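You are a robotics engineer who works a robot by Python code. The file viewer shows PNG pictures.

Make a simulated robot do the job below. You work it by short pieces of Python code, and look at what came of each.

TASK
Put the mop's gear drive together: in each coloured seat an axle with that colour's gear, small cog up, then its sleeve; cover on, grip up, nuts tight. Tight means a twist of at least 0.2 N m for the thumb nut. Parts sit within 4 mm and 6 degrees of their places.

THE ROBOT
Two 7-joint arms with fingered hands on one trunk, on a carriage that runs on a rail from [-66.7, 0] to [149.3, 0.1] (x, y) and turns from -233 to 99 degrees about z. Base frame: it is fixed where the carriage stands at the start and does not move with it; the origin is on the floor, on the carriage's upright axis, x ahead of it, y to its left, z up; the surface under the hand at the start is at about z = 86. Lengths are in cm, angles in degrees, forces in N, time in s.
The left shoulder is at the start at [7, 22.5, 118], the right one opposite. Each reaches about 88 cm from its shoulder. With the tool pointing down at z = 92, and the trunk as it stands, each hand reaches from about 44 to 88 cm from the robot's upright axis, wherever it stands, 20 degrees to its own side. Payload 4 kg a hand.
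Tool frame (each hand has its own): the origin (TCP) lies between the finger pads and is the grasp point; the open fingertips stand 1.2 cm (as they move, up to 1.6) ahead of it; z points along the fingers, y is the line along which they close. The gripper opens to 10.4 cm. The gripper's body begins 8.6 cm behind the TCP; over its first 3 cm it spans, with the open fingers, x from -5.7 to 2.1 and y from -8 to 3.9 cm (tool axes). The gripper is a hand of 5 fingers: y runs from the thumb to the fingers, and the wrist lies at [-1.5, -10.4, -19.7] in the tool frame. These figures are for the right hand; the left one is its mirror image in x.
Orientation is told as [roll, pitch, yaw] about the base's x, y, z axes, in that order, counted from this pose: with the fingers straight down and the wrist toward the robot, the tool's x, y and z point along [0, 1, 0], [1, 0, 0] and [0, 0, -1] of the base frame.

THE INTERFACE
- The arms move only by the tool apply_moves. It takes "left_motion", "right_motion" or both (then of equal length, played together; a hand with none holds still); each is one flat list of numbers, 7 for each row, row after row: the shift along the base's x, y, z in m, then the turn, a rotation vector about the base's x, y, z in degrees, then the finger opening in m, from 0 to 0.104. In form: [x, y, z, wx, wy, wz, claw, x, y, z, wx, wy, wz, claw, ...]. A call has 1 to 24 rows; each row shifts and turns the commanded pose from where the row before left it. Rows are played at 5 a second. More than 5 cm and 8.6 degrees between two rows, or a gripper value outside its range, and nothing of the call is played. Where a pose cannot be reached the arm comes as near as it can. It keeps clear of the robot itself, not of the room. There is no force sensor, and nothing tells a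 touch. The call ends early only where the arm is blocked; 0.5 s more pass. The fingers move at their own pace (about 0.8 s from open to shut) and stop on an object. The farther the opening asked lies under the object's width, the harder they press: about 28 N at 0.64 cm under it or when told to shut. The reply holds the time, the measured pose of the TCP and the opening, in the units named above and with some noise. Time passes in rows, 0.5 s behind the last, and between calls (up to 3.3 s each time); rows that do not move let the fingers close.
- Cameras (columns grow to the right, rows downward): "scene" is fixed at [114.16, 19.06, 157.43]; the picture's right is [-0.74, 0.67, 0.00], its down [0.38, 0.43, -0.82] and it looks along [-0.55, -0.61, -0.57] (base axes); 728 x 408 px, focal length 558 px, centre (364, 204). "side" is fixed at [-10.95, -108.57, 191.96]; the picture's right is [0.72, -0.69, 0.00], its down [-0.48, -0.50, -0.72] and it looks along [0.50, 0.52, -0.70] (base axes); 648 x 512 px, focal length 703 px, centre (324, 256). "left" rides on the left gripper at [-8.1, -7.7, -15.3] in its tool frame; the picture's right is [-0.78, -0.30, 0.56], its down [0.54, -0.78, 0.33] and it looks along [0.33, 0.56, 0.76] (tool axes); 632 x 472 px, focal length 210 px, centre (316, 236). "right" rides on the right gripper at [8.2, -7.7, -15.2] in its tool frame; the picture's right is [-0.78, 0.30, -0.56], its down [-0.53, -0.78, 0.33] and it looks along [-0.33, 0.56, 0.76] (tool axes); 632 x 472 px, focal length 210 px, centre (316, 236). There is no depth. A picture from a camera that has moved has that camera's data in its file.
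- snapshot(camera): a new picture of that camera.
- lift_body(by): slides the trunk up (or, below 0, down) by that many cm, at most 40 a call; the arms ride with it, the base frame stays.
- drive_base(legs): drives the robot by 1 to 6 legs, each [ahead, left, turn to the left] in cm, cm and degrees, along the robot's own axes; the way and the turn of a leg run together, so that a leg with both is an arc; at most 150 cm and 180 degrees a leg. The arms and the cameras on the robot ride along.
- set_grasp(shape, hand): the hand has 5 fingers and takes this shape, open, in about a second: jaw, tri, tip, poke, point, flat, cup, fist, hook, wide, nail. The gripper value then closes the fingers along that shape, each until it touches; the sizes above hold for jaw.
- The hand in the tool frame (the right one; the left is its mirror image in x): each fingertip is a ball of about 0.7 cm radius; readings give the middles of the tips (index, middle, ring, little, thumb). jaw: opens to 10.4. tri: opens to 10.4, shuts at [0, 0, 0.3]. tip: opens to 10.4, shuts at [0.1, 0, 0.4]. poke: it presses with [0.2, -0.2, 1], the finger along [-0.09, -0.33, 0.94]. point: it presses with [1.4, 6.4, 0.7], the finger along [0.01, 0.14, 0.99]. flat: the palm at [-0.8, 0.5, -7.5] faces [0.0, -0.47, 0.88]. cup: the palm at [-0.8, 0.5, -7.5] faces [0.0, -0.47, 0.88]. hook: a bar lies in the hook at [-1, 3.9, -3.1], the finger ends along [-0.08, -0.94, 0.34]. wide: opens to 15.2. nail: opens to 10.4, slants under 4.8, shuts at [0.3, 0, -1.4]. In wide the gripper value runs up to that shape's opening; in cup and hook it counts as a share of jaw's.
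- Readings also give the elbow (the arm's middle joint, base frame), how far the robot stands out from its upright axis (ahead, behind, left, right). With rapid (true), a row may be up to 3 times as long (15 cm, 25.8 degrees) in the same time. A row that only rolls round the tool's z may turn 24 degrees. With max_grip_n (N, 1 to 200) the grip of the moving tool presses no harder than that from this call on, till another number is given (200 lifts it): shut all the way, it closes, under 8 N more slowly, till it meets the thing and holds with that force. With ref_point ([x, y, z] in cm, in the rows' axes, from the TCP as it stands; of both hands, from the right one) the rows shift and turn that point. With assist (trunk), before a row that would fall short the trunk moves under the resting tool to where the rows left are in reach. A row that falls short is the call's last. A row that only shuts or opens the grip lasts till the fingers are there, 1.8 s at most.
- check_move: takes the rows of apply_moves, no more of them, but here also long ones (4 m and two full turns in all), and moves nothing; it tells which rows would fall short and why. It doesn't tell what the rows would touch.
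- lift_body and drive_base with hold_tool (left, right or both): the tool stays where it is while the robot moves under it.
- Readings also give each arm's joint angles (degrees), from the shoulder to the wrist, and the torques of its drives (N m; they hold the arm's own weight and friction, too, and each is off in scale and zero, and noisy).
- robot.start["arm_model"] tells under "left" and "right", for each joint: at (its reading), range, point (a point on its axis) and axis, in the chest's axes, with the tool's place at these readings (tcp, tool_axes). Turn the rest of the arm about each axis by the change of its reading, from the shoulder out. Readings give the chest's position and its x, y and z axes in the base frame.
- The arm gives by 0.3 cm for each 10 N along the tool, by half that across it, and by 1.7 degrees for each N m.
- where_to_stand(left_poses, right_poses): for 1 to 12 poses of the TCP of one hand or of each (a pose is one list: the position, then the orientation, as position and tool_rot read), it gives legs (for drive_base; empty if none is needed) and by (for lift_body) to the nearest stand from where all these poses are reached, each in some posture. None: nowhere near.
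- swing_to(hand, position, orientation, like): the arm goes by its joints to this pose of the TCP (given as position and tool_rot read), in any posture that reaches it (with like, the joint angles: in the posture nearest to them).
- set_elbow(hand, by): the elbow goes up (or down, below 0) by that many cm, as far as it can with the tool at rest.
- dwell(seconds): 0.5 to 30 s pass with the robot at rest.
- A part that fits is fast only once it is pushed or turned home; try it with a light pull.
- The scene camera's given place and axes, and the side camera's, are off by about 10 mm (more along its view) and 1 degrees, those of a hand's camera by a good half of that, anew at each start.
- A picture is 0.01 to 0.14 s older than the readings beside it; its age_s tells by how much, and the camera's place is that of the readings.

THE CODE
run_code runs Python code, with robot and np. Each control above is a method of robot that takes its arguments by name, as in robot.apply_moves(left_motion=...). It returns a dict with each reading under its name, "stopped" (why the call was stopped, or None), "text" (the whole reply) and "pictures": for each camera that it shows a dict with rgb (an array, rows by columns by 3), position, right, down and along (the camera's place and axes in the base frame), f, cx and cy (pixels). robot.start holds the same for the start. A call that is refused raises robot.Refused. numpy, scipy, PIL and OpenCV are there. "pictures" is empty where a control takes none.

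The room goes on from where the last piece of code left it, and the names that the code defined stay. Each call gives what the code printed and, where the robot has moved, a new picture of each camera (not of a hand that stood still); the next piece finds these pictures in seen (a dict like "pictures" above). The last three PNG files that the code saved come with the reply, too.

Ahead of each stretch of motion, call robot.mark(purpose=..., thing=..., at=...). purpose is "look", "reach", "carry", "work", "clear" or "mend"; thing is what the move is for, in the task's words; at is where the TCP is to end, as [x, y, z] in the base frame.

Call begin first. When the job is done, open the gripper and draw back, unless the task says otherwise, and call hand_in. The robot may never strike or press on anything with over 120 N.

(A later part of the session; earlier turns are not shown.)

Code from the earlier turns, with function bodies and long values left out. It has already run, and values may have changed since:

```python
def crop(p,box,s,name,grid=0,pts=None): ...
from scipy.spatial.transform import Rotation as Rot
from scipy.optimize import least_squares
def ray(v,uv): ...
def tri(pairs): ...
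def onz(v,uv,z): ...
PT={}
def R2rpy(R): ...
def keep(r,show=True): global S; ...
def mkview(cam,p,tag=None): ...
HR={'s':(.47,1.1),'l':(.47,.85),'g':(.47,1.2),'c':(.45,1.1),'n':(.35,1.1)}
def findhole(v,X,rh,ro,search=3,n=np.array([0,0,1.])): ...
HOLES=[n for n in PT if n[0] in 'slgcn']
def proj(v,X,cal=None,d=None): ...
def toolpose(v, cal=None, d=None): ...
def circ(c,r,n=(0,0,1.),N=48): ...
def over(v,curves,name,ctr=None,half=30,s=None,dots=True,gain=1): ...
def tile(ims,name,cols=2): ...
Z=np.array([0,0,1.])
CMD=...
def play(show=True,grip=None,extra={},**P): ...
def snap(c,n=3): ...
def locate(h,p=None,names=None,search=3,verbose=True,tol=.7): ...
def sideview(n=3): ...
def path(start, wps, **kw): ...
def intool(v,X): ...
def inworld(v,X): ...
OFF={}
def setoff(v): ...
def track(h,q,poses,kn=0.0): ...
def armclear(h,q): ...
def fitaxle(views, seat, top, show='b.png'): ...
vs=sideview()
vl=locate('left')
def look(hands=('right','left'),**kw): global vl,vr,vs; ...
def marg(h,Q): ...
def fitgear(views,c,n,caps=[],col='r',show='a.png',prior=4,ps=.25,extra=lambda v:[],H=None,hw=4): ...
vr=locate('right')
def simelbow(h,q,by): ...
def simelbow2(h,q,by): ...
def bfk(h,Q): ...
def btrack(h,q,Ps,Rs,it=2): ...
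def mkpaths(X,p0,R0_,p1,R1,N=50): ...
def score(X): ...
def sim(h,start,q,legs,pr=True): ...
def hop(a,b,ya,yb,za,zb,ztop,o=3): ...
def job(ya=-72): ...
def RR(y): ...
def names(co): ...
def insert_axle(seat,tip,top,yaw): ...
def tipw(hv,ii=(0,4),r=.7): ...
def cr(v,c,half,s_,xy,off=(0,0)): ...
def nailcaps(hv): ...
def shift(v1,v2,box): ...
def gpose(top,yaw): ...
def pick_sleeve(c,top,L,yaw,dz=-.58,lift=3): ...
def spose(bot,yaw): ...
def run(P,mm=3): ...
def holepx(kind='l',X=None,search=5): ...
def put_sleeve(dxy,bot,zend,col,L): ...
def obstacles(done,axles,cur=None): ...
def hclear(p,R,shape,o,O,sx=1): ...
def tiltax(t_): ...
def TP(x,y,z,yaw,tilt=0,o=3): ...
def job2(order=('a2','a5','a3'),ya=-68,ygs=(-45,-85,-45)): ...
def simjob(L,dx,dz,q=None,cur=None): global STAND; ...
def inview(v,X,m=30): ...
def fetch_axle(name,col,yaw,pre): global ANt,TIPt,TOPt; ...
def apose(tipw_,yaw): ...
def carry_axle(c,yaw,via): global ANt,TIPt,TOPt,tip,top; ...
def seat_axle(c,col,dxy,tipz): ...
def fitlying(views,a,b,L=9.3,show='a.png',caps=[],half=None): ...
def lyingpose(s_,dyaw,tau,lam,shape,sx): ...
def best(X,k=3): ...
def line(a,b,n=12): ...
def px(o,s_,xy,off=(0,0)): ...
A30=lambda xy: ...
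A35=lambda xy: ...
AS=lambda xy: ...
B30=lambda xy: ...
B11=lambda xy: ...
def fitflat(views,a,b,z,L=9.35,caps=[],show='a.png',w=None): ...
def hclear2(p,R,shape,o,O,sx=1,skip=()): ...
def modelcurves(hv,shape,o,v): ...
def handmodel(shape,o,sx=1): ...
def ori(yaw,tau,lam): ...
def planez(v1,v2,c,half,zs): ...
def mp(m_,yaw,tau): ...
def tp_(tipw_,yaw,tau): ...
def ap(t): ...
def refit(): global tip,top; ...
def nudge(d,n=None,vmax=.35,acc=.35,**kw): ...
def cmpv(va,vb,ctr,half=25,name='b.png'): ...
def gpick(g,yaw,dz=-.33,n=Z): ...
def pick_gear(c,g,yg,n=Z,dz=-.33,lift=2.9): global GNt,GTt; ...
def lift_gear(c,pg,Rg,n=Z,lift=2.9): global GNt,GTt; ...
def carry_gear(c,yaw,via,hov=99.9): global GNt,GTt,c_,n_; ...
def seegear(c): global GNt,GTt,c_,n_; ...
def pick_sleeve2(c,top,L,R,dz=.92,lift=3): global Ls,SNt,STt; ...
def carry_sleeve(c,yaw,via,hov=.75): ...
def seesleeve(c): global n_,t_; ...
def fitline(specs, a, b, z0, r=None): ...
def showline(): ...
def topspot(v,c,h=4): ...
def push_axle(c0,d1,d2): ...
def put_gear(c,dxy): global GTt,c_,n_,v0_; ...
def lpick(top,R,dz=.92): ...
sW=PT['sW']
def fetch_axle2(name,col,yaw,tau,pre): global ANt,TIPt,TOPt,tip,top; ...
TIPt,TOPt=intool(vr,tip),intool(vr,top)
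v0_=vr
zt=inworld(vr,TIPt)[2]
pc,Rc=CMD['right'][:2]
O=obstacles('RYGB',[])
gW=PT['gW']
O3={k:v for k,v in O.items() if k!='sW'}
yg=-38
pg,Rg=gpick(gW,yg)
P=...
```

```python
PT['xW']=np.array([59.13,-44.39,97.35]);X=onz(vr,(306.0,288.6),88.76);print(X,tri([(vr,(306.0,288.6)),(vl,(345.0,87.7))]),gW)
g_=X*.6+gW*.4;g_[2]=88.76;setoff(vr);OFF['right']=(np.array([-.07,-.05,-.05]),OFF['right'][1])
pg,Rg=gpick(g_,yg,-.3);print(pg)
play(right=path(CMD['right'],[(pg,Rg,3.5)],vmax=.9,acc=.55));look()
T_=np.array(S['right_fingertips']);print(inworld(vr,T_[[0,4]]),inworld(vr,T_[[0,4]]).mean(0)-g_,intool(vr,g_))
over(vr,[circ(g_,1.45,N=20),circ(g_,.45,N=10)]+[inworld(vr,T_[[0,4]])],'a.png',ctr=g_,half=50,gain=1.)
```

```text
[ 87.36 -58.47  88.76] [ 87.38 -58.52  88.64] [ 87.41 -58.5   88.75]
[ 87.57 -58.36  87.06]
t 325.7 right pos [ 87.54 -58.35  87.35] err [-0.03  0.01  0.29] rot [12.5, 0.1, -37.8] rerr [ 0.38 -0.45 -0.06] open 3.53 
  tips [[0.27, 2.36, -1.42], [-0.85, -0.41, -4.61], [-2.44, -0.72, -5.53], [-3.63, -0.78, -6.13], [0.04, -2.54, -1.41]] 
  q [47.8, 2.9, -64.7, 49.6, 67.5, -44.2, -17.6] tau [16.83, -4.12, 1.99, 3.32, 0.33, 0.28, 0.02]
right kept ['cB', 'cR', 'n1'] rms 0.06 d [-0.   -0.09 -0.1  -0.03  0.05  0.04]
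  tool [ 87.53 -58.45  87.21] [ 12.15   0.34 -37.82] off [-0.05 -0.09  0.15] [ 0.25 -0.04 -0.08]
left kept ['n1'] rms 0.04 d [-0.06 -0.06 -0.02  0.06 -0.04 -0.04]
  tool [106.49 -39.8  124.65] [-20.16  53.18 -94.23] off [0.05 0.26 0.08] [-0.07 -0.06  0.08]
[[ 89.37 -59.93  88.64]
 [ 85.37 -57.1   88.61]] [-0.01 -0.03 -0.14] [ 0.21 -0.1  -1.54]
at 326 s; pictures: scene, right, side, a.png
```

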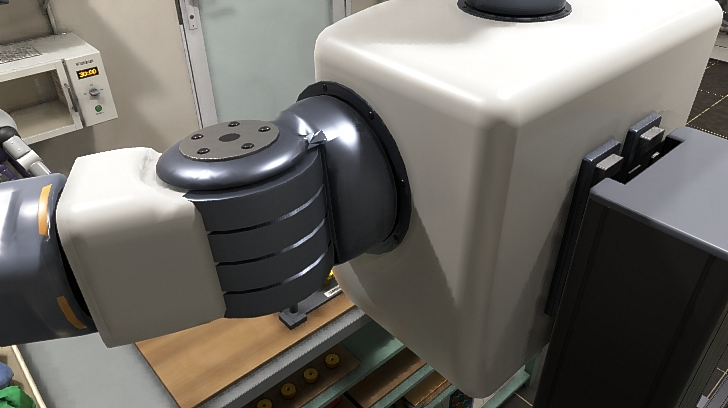

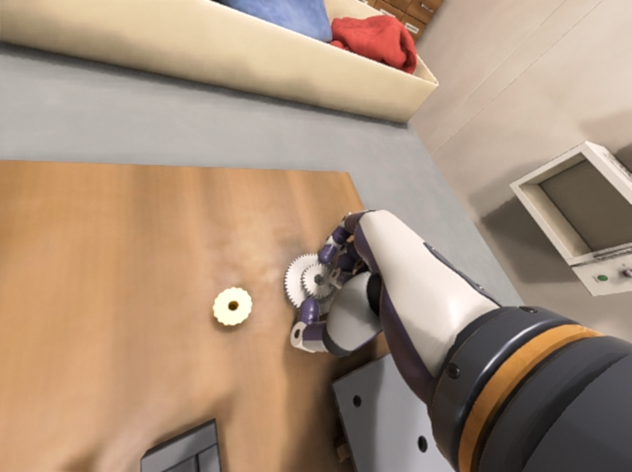

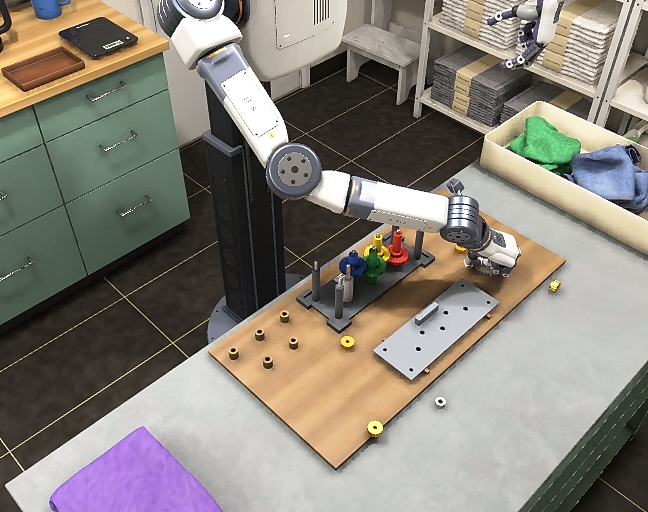

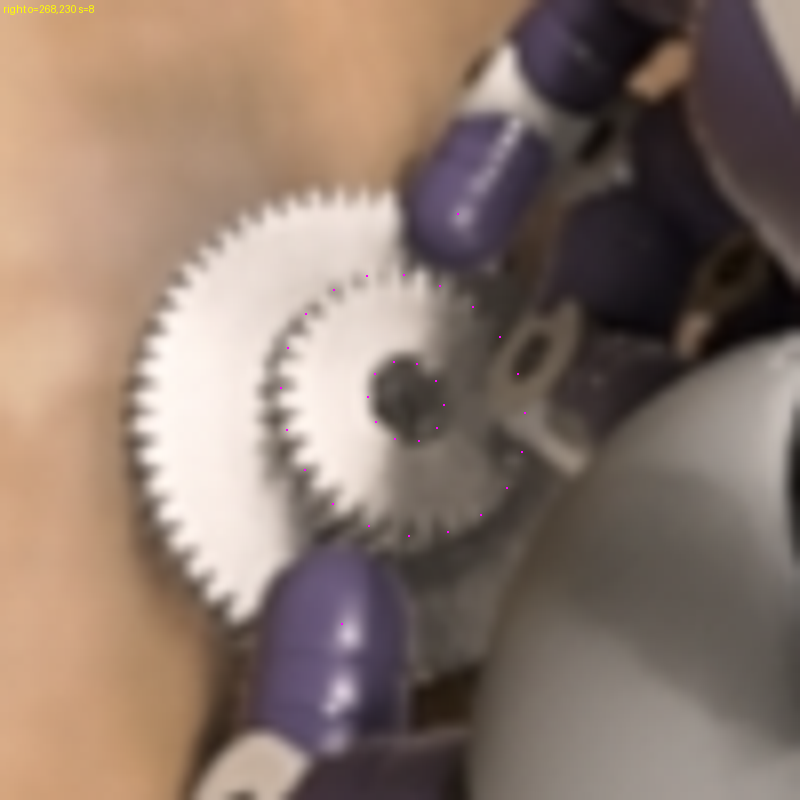

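```python
lift_gear('white',pg,Rg)
```

```text
t 326.5 right pos [ 87.51 -58.46  87.18] err [-0.06 -0.1   0.12] rot [12.4, 0.1, -37.7] rerr [ 0.3  -0.38  0.04] open 2.56 
  tips [[0.23, 1.87, -1.37], [-0.85, -0.41, -4.61], [-2.44, -0.72, -5.53], [-3.63, -0.78, -6.13], [0.22, -2.07, -1.55]] 
  q [47.8, 2.9, -64.8, 49.6, 67.4, -44.2, -17.5] tau [16.4, -2.91, 2.32, 3.61, 0.21, 0.3, 0.1]
t 327.9 right pos [ 87.47 -58.38  89.95] err [-0.1  -0.02 -0.01] rot [12.2, 0.4, -37.7] rerr [ 0.32 -0.02  0.04] open 2.24 
  tips [[0.34, 1.79, -1.33], [-0.92, -0.32, -5.74], [-2.46, -0.5, -6.21], [-3.52, -0.58, -6.86], [0.26, -2.0, -1.53]] 
  q [49.6, 5.6, -66.4, 55.8, 66.5, -46.4, -11.9] tau [19.83, -3.65, 4.13, 4.17, 0.55, 0.52, 0.04]
right kept ['cB', 'cR', 'n1'] rms 0.10 d [-0.05 -0.09  0.    0.02 -0.01  0.02]
  tool [ 87.45 -58.4   89.83] [ 11.99   0.41 -37.81] off [-0.12 -0.04 -0.12] [ 0.17  0.11 -0.06]
left too few points ['cB', 'n1']
  tool [106.41 -39.81 124.63] [-20.29  53.39 -94.34] off [-0.03  0.25  0.05] [0.14 0.   0.06]
gear [ 86.97 -58.58  91.7 ] lean [-7.99 -8.94] holes [('right', array([-2.66, -1.24])), ('left', array([0.03, 0.73])), ('side', array([4.72, 5.33]))] n [28, 35, 19] score -54.1
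[-0.03 -0.28 -1.92] [-0.   -0.02 -1.  ]
at 328 s; pictures: scene, right, side, a.png
```

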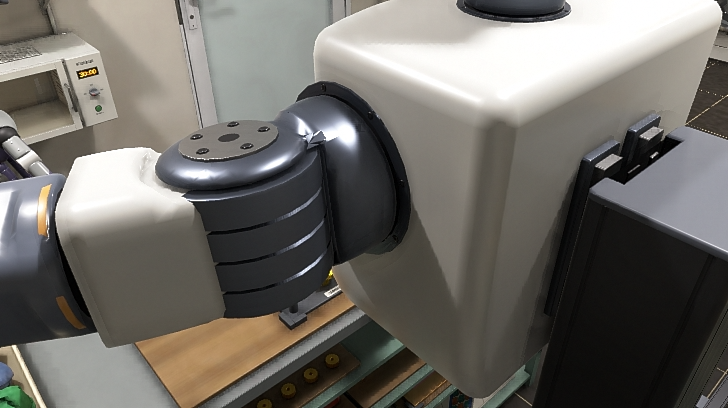

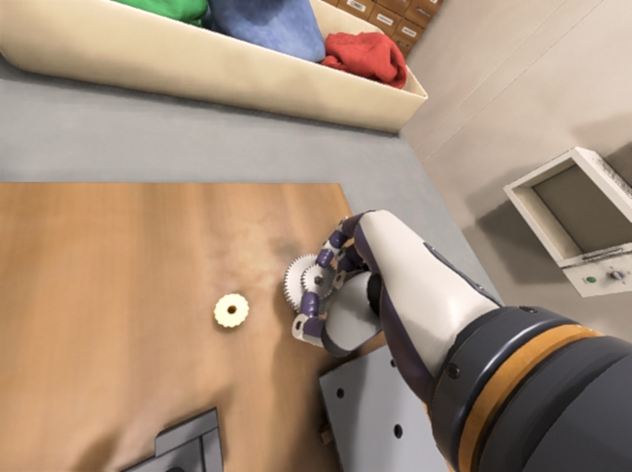

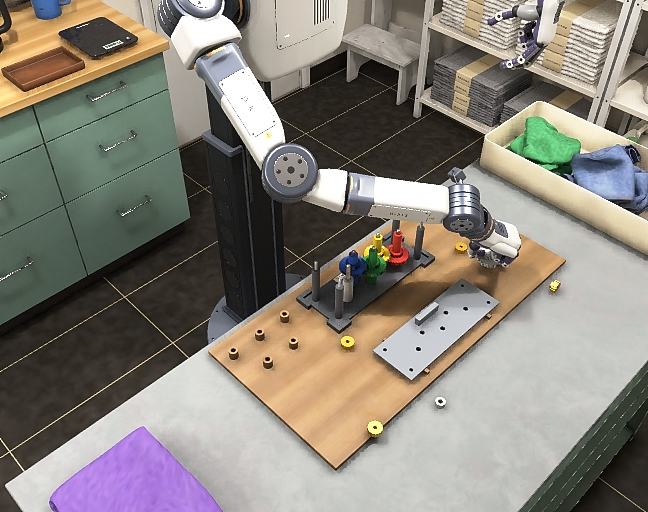

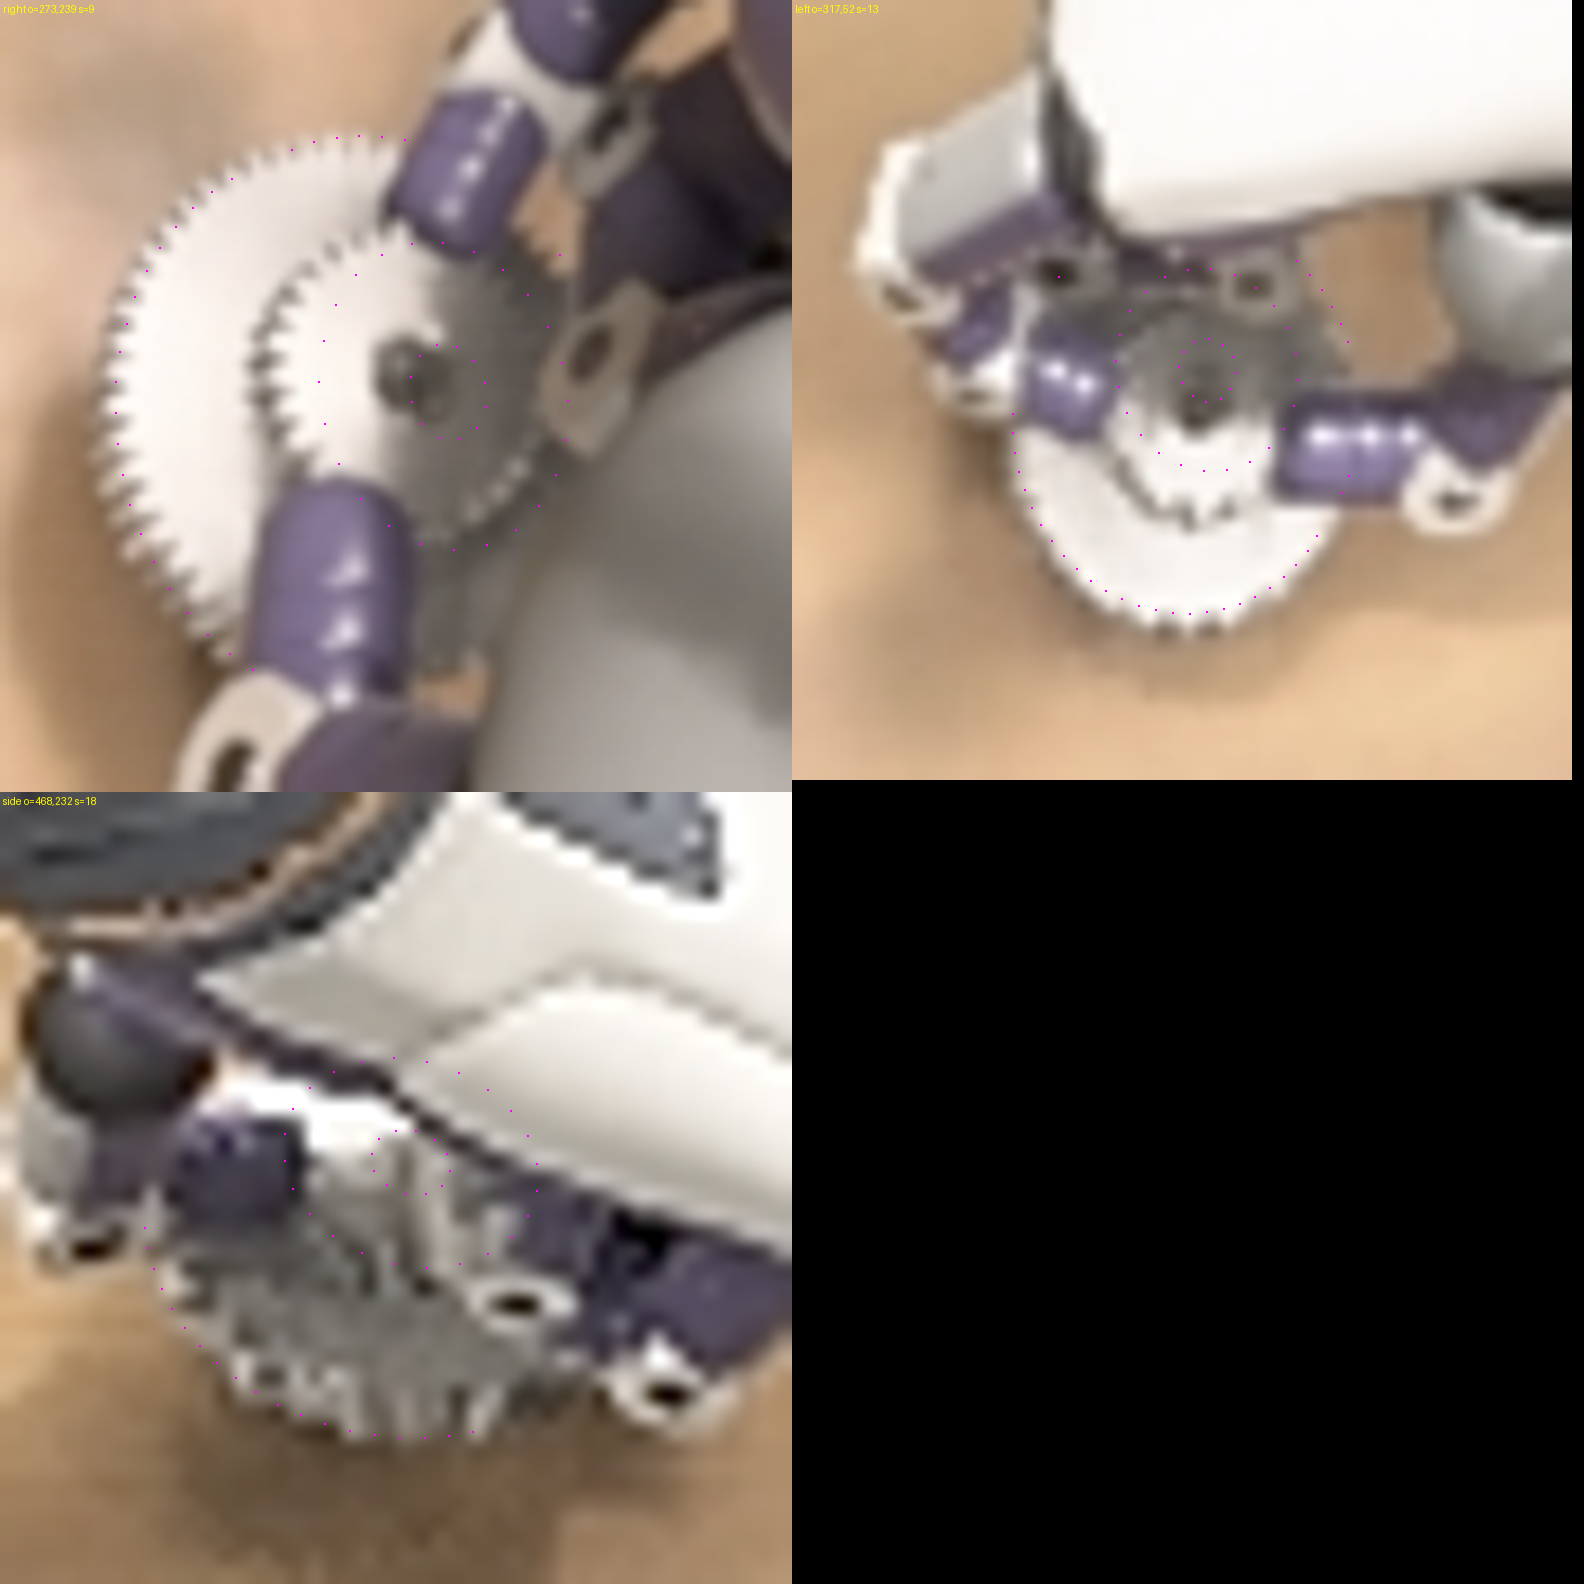

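```python
def rayz(v,uv,zt):
    t,d=ray(v,uv);a=intool(v,t);dt=d@v['tR'];return a+dt*((zt-a[2])/dt[2])
GTt=rayz(vr,(318.6,281.0),-1.55);GNt=np.array([.21,.035,-.977]);GNt/=np.linalg.norm(GNt);print(GTt)
carry_gear('white',-23,[(85,-57.7,96,-38),(72,-52.5,101.8,-30)])
```

```text
[ 0.22 -0.19 -1.55]
[[87.0, -58.2, 92.2], [86.2, -58.0, 93.7], [84.6, -57.5, 95.8], [82.3, -56.6, 97.3], [79.7, -55.6, 98.4], [77.1, -54.5, 99.6], [74.5, -53.5, 100.7], [71.9, -52.3, 101.6], [69.4, -50.8, 101.8], [66.8, -49.2, 101.8], [64.3, -47.6, 101.8], [61.7, -46.0, 101.8], [59.5, -44.6, 101.8], [59.1, -44.4, 100.6], [59.1, -44.4, 99.9]]
15 [ 36.  58. -56. 104.  94. -55. -36.] marg 29.9 j2 58 clear 7.2 every row is in reach
t 331.2 right pos [ 59.41 -44.39  98.4 ] err [ 0.01 -0.01  0.01] rot [12.5, -2.2, -23.3] rerr [ 0.26 -0.32 -0.07] open 2.24 
  tips [[0.34, 1.79, -1.33], [-0.92, -0.32, -5.74], [-2.46, -0.5, -6.21], [-3.52, -0.58, -6.86], [0.26, -2.0, -1.53]] 
  q [34.9, 57.1, -53.9, 103.2, 93.5, -55.9, -35.8] tau [13.49, 8.63, 6.09, 2.8, 0.6, 0.38, 0.16]
right kept ['cD', 'n1'] rms 0.07 d [ 0.1   0.21  0.08 -0.15  0.08  0.04]
  tool [ 59.02 -44.74  98.07] [ 12.09  -2.15 -23.58] off [-0.38 -0.37 -0.32] [-0.09 -0.11 -0.37]
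left kept ['cA', 'cB', 'cBl', 'cG', 'cR', 'cY', 'n1', 'n2'] rms 0.08 d [-0.03 -0.07  0.01  0.05 -0.15 -0.05]
  tool [106.45 -39.93 124.57] [-20.05  53.3  -94.15] off [ 0.01  0.13 -0.  ] [ 0.05 -0.13  0.07]
gear [ 58.96 -44.84  99.62] lean [-0.2  -2.65] holes [('right', array([ 0.49, -2.39])), ('left', array([ 0.27, -2.24])), ('side', array([-0.31,  0.45]))] n [26, 29, 18] score -53.1
[ 0.22  0.05 -1.54] [ 0.17  0.05 -0.98] bottom-axle [-0.16 -0.38  0.67]
at 331 s; pictures: scene, right, side, a.png
```

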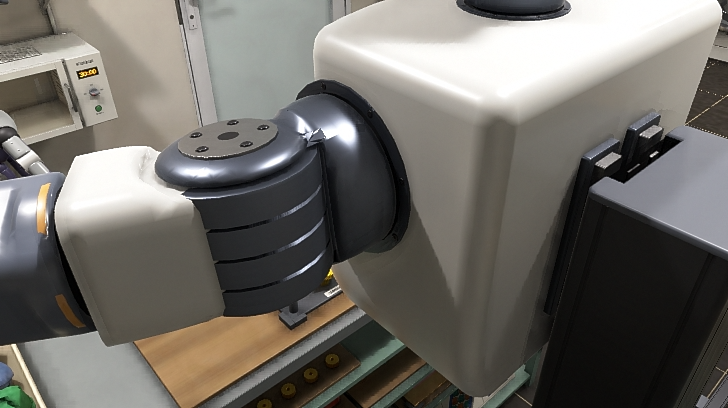

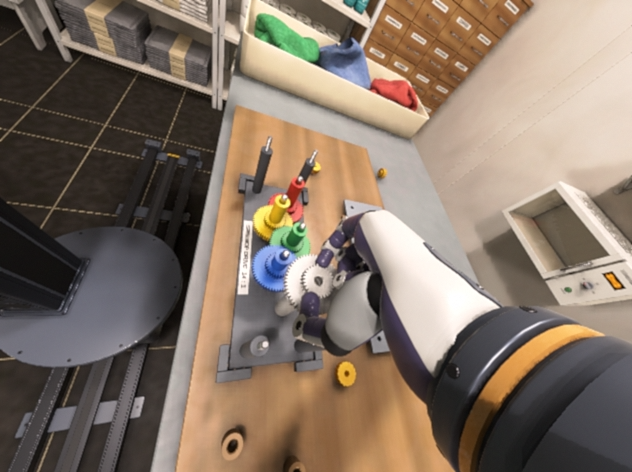

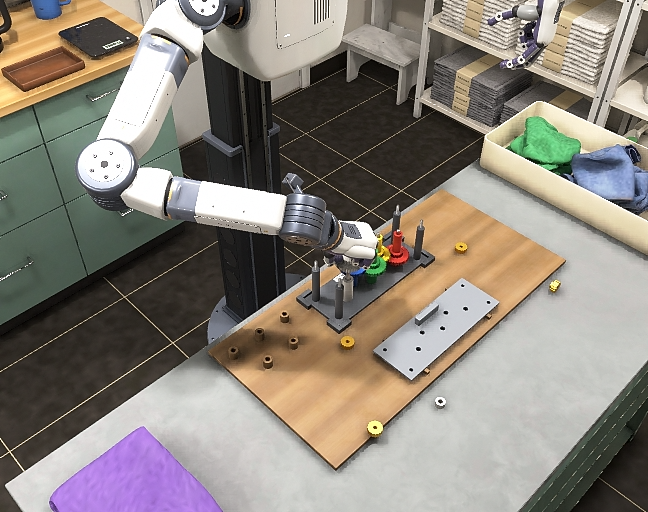

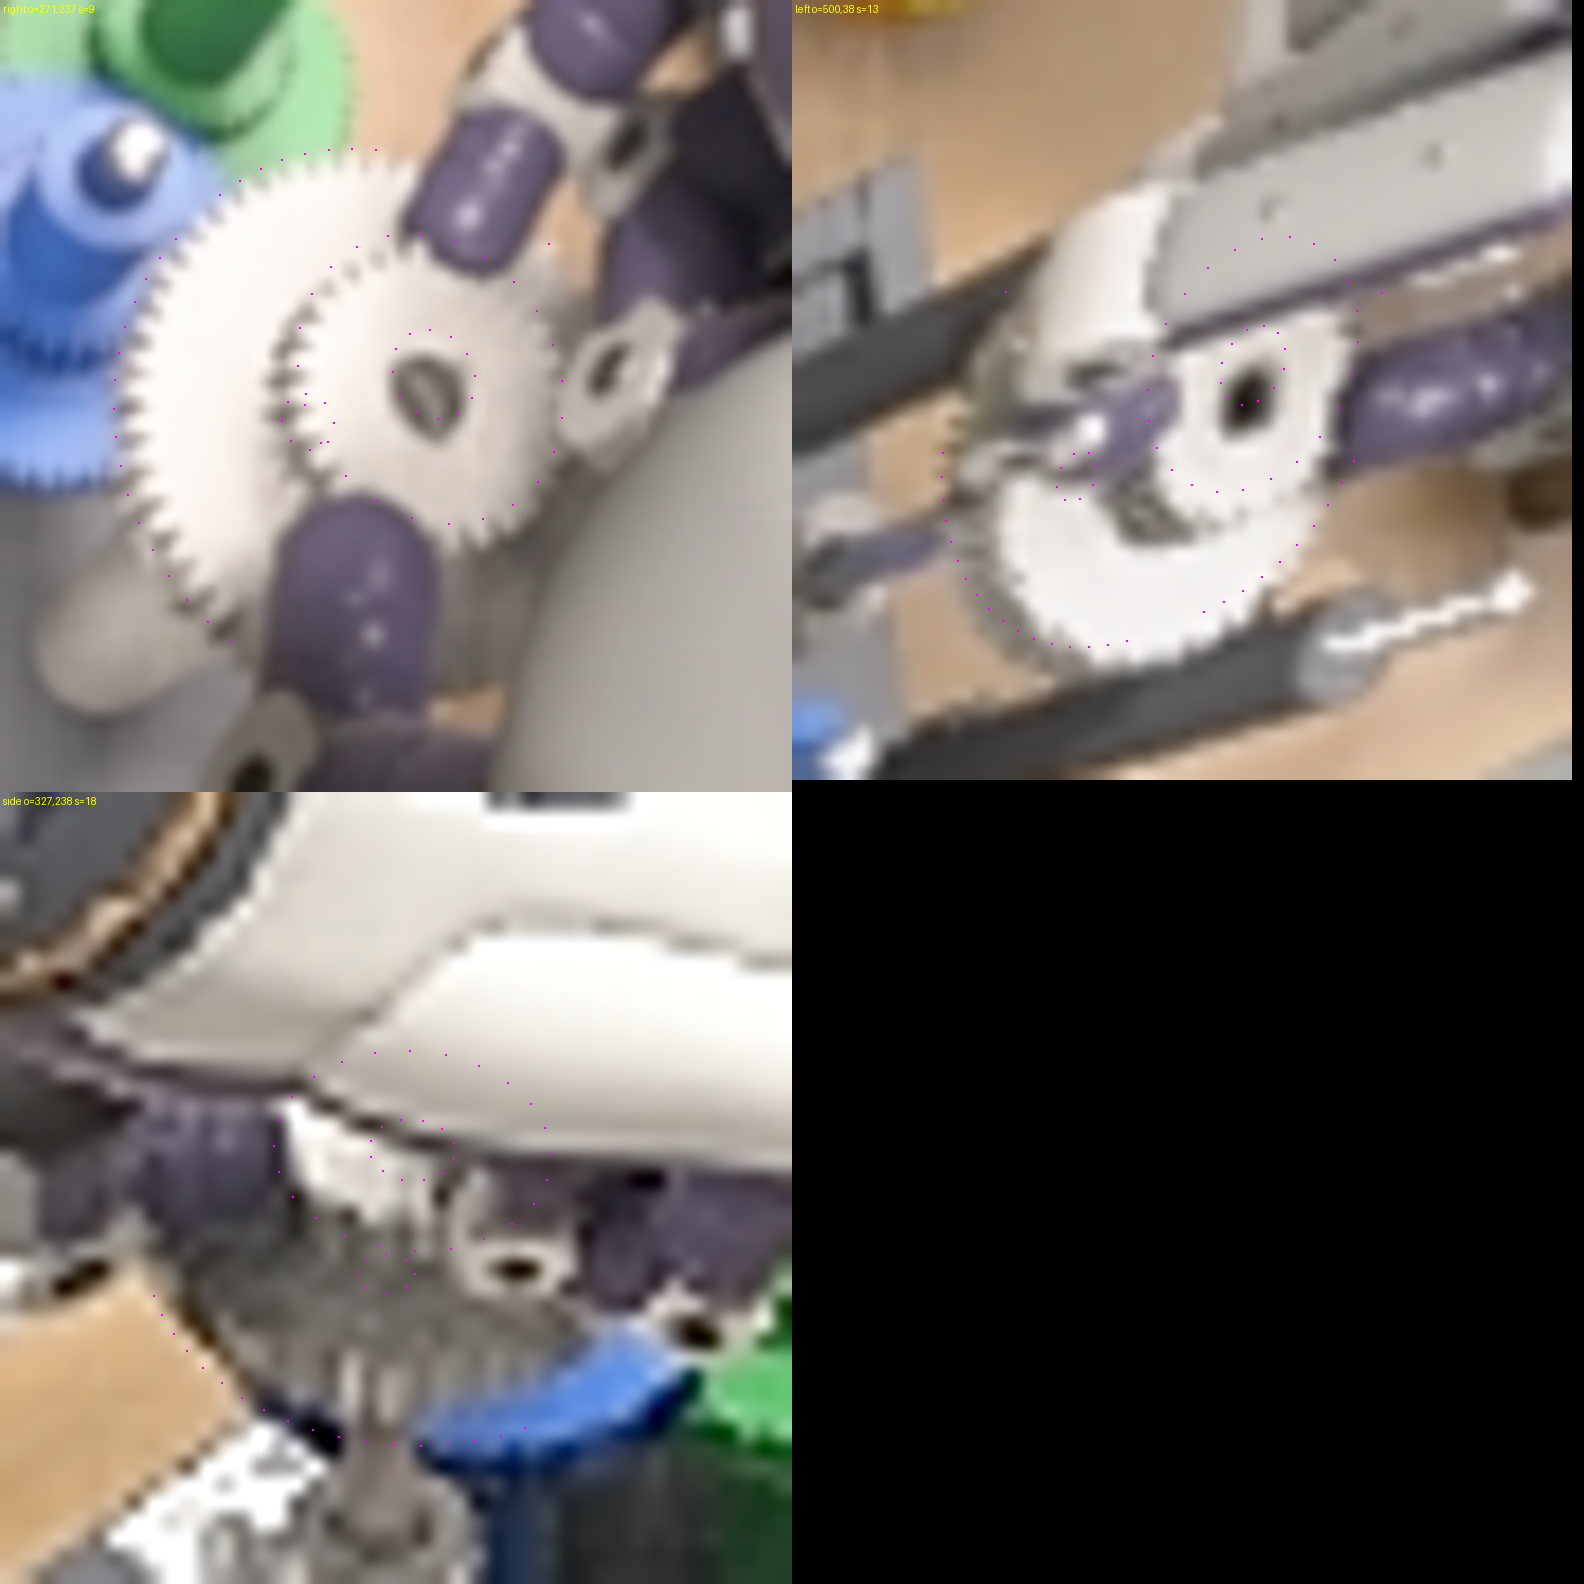

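```python
print(HOLES,{k:v.round(2).tolist() for k,v in PT.items()})
v_=mkview('right',snap('right'))
names_=['n2','a1','xB','xG','pNR','pNL','pFL','cD','cA','n1']
tile([over(v_,[circ(PT[n],.3,N=8)],None,ctr=PT[n],half=12,s=16) for n in names_],'a.png',cols=4)
```

```text
['cA', 'cB', 'cBl', 'cC', 'cD', 'cG', 'cR', 'cW', 'cY', 'gB', 'gG', 'gR', 'gW', 'gY', 'lB', 'lG', 'lR', 'lW', 'lY', 'n1', 'n2', 'n3', 'sB', 'sG', 'sR', 'sW', 'sY'] {'a1': [46.77, -39.43, 96.36], 'a2': [40.4, -39.42, 96.33], 'a3': [33.97, -39.4, 96.38], 'a4': [43.59, -45.42, 96.32], 'a5': [37.15, -45.38, 96.38], 'bFL': [101.28, -68.76, 86.98], 'bFR': [31.33, -68.76, 86.99], 'bNL': [101.14, -34.99, 86.98], 'bNR': [31.34, -35.06, 86.98], 'cA': [78.1, -65.08, 88.44], 'cB': [78.09, -58.68, 88.44], 'cBl': [62.7, -60.83, 88.43], 'cC': [54.49, -65.08, 88.44], 'cD': [54.48, -58.69, 88.44], 'cG': [66.28, -62.92, 88.44], 'cR': [73.49, -62.92, 88.43], 'cW': [59.09, -62.93, 88.44], 'cY': [69.89, -60.83, 88.43], 'gB': [63.16, -71.69, 88.2], 'gG': [88.42, -41.89, 88.76], 'gR': [96.22, -46.19, 88.75], 'gW': [87.41, -58.5, 88.75], 'gY': [83.98, -72.71, 87.55], 'k1': [79.8, -66.52, 88.42], 'k2': [79.78, -57.18, 88.32], 'k3': [52.84, -57.16, 88.28], 'k4': [52.77, -66.59, 88.36], 'lB': [33.46, -61.07, 89.1], 'lG': [51.28, -35.26, 90.03], 'lR': [24.68, -41.69, 90.63], 'lW': [53.84, -72.6, 86.98], 'lY': [45.1, -48.8, 90.92], 'n1': [87.1, -51.39, 88.51], 'n2': [50.9, -52.48, 88.49], 'n3': [40.89, -68.69, 88.48], 'pFL': [78.07, -46.5, 98.48], 'pFR': [54.5, -46.59, 98.5], 'pNL': [78.06, -40.21, 98.58], 'pNR': [54.56, -40.09, 98.59], 'sB': [62.69, -42.33, 92.57], 'sG': [66.3, -44.4, 91.68], 'sR': [73.5, -44.42, 89.87], 'sW': [59.09, -44.42, 93.44], 'sY': [69.88, -42.33, 90.75], 'bar': [66.0, -39.8, 97.0], 'gR0': [96.61, -38.89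, 88.76], 'xG': [66.29, -44.39, 97.35], 'xB': [62.69, -42.31, 97.38], 'xW': [59.13, -44.39, 97.35]}
at 331 s; pictures: a.png
```

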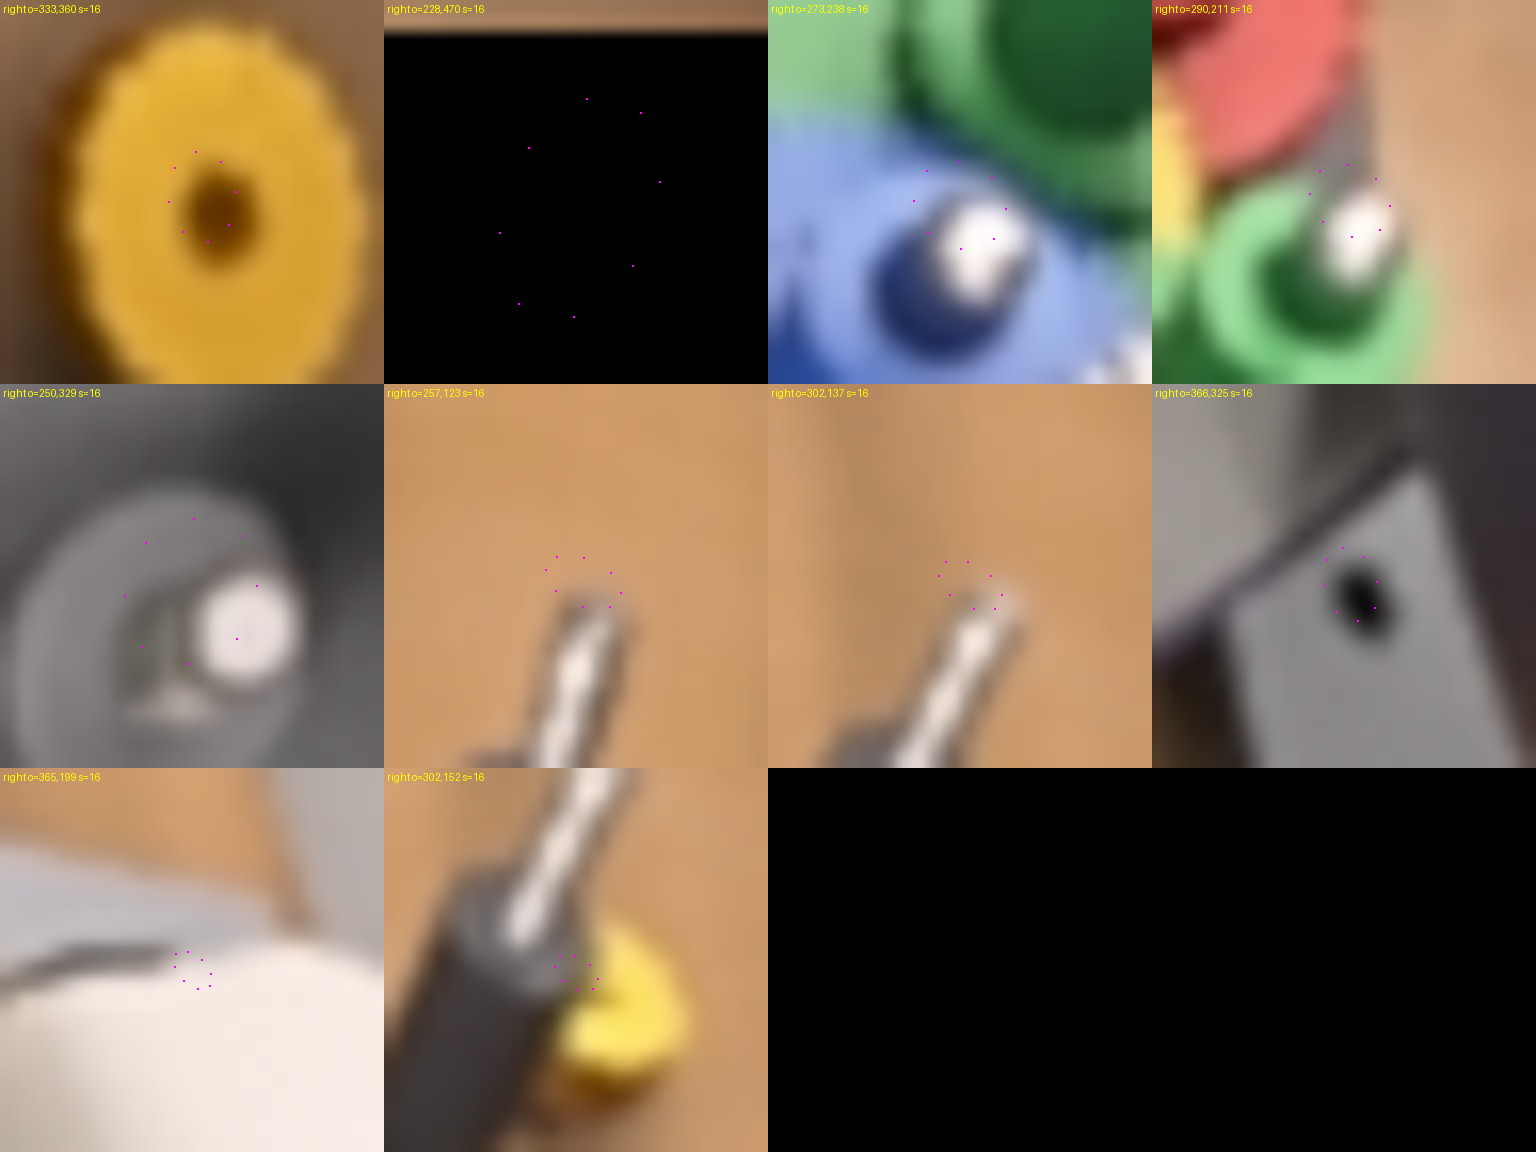

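```python
for n,c in(('pNL','cB'),('pFL','cA'),('pNR','cD'),('pFR','cC')): PT[n]=np.array([PT[c][0],PT[c][1]+18.51,98.5])
def avgview(h,n=8):
    Vs=[mkview(h,snap(h)) for _ in range(n)];v=dict(Vs[0]);v['t']=np.mean([x['t'] for x in Vs],0);v['R']=Rot.from_matrix([x['R'] for x in Vs]).mean().as_matrix()
    v['rgb']=np.mean([x['rgb'] for x in Vs],0).round().astype(np.uint8);return v
def manloc(v,obs,sp=.1,sr=.1):
    X=np.array([PT[n] if isinstance(n,str) else n for n,_,_ in obs]);U=np.array([u for _,u,_ in obs]);w=np.array([s for *_,s in obs])[:,None]
    s=least_squares(lambda e:np.r_[((proj(v,X,None,e)-U)/w).ravel(),e[:3]/sp,e[3:]/sr],np.zeros(6),loss='soft_l1',f_scale=2);v['d']=s.x;v['tp'],v['tR']=toolpose(v)
    print((proj(v,X)-U).round(2).tolist(),'d',s.x,'tool',v['tp'],R2rpy(v['tR']),'off',v['tp']-CMD[v['cam']][0]);return v
va=avgview('right');print('mean reported',toolpose(va)[0]-CMD['right'][0])
va=manloc(va,[('n2',(346.75,373.6),.2),('cD',(379.1,338.6),.2),('xB',(286.2,253.0),.6),('xG',(302.9,225.5),.6),('pNR',(265.4,344.3),.6),('pNL',(269.8,137.2),.5),('pFL',(315.7,150.7),.5)],.06,.06)
uR=findhole(va,inworld(va,GTt),*HR['g'],search=3);uL=findhole(vl,inworld(va,GTt),*HR['g'],search=3);print(uR,uL)
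X=tri([(va,(318.6,281.0)),(vl,uL[0])]);print(X,intool(va,X),'by GTt',inworld(va,GTt),proj(vl,inworld(va,GTt)),'axle',PT['xW'])
```

```text
mean reported [-0.18 -0.2  -0.19]
[[-0.18, -0.07], [0.12, -0.01], [-0.07, -0.64], [0.44, -0.54], [-0.8, 0.64], [0.1, -0.11], [0.19, 0.07]] d [-0.1  -0.13 -0.03  0.06 -0.02  0.03] tool [ 59.35 -44.45  98.24] [ 12.22  -2.29 -23.45] off [-0.05 -0.08 -0.14]
(array([318.8 , 280.99]), np.float64(104.51627869654074)) (array([535.21,  68.44]), np.float64(152.73771604029236))
[ 59.12 -44.52  99.67] [ 0.15 -0.13 -1.44] by GTt [ 59.08 -44.46  99.79] [536.2   68.42] axle [ 59.13 -44.39  97.35]
at 331 s; pictures: none, as the robot has not moved
```

```python
GTt=(GTt+intool(va,X))/2;v0_=va;u0=holepx('g',GTt)
nudge([.02,.09,-1.55],vmax=.5,acc=.5);u1=holepx('g',GTt);print(u0,u1)
va=avgview('right',4);va['tp'],va['tR']=CMD['right'][0]+[-.05,-.08,-.12],CMD['right'][1];vl=locate('left');vs=sideview()
cmpv(v0_,va,(315,280),half=25)
print([hclear(va['tp']-Z*d,va['tR'],'nail',o,O3) for d in(0,1.5,3) for o in(2.6,3.6)])
tile([crop(va['rgb'],(230,200,400,380),4,None),crop(vl['rgb'],(470,20,600,130),6,None),crop(vs['rgb'],(290,210,400,320),7,None)],'a.png')
```

```text
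t 332.3 right pos [ 59.43 -44.31  96.74] err [ 0.01 -0.02 -0.1 ] rot [12.5, -2.2, -23.3] rerr [ 0.26 -0.32 -0.07] open 2.23 
  tips [[0.34, 1.79, -1.33], [-0.92, -0.32, -5.74], [-2.46, -0.5, -6.21], [-3.52, -0.58, -6.86], [0.26, -2.0, -1.53]] 
  q [34.7, 56.6, -55.9, 101.7, 93.6, -54.0, -37.5] tau [12.24, 9.36, 6.56, 2.77, 0.74, 0.47, 0.05]
[318.8  280.99] [318.99 280.87]
left kept ['cA', 'cB', 'cBl', 'cG', 'cR', 'cY', 'n1', 'n2'] rms 0.09 d [-0.04 -0.06 -0.    0.05 -0.15 -0.02]
  tool [106.45 -39.93 124.58] [-20.07  53.29 -94.2 ] off [0.01 0.13 0.01] [ 0.04 -0.12  0.03]
[(1.52, 'pNRs', [0.0, -4.4, -2.2]), (1.27, 'pNRs', [0.0, -4.9, -2.2]), (1.19, 'pNR', [0.0, -4.4, -2.2]), (0.95, 'pNR', [0.0, -4.9, -2.2]), (0.8, 'pFRs', [0.0, -3.4, -5.5]), (0.81, 'pNR', [0.0, -4.9, -2.2])]
at 332 s; pictures: scene, right, side, b.png, a.png
```

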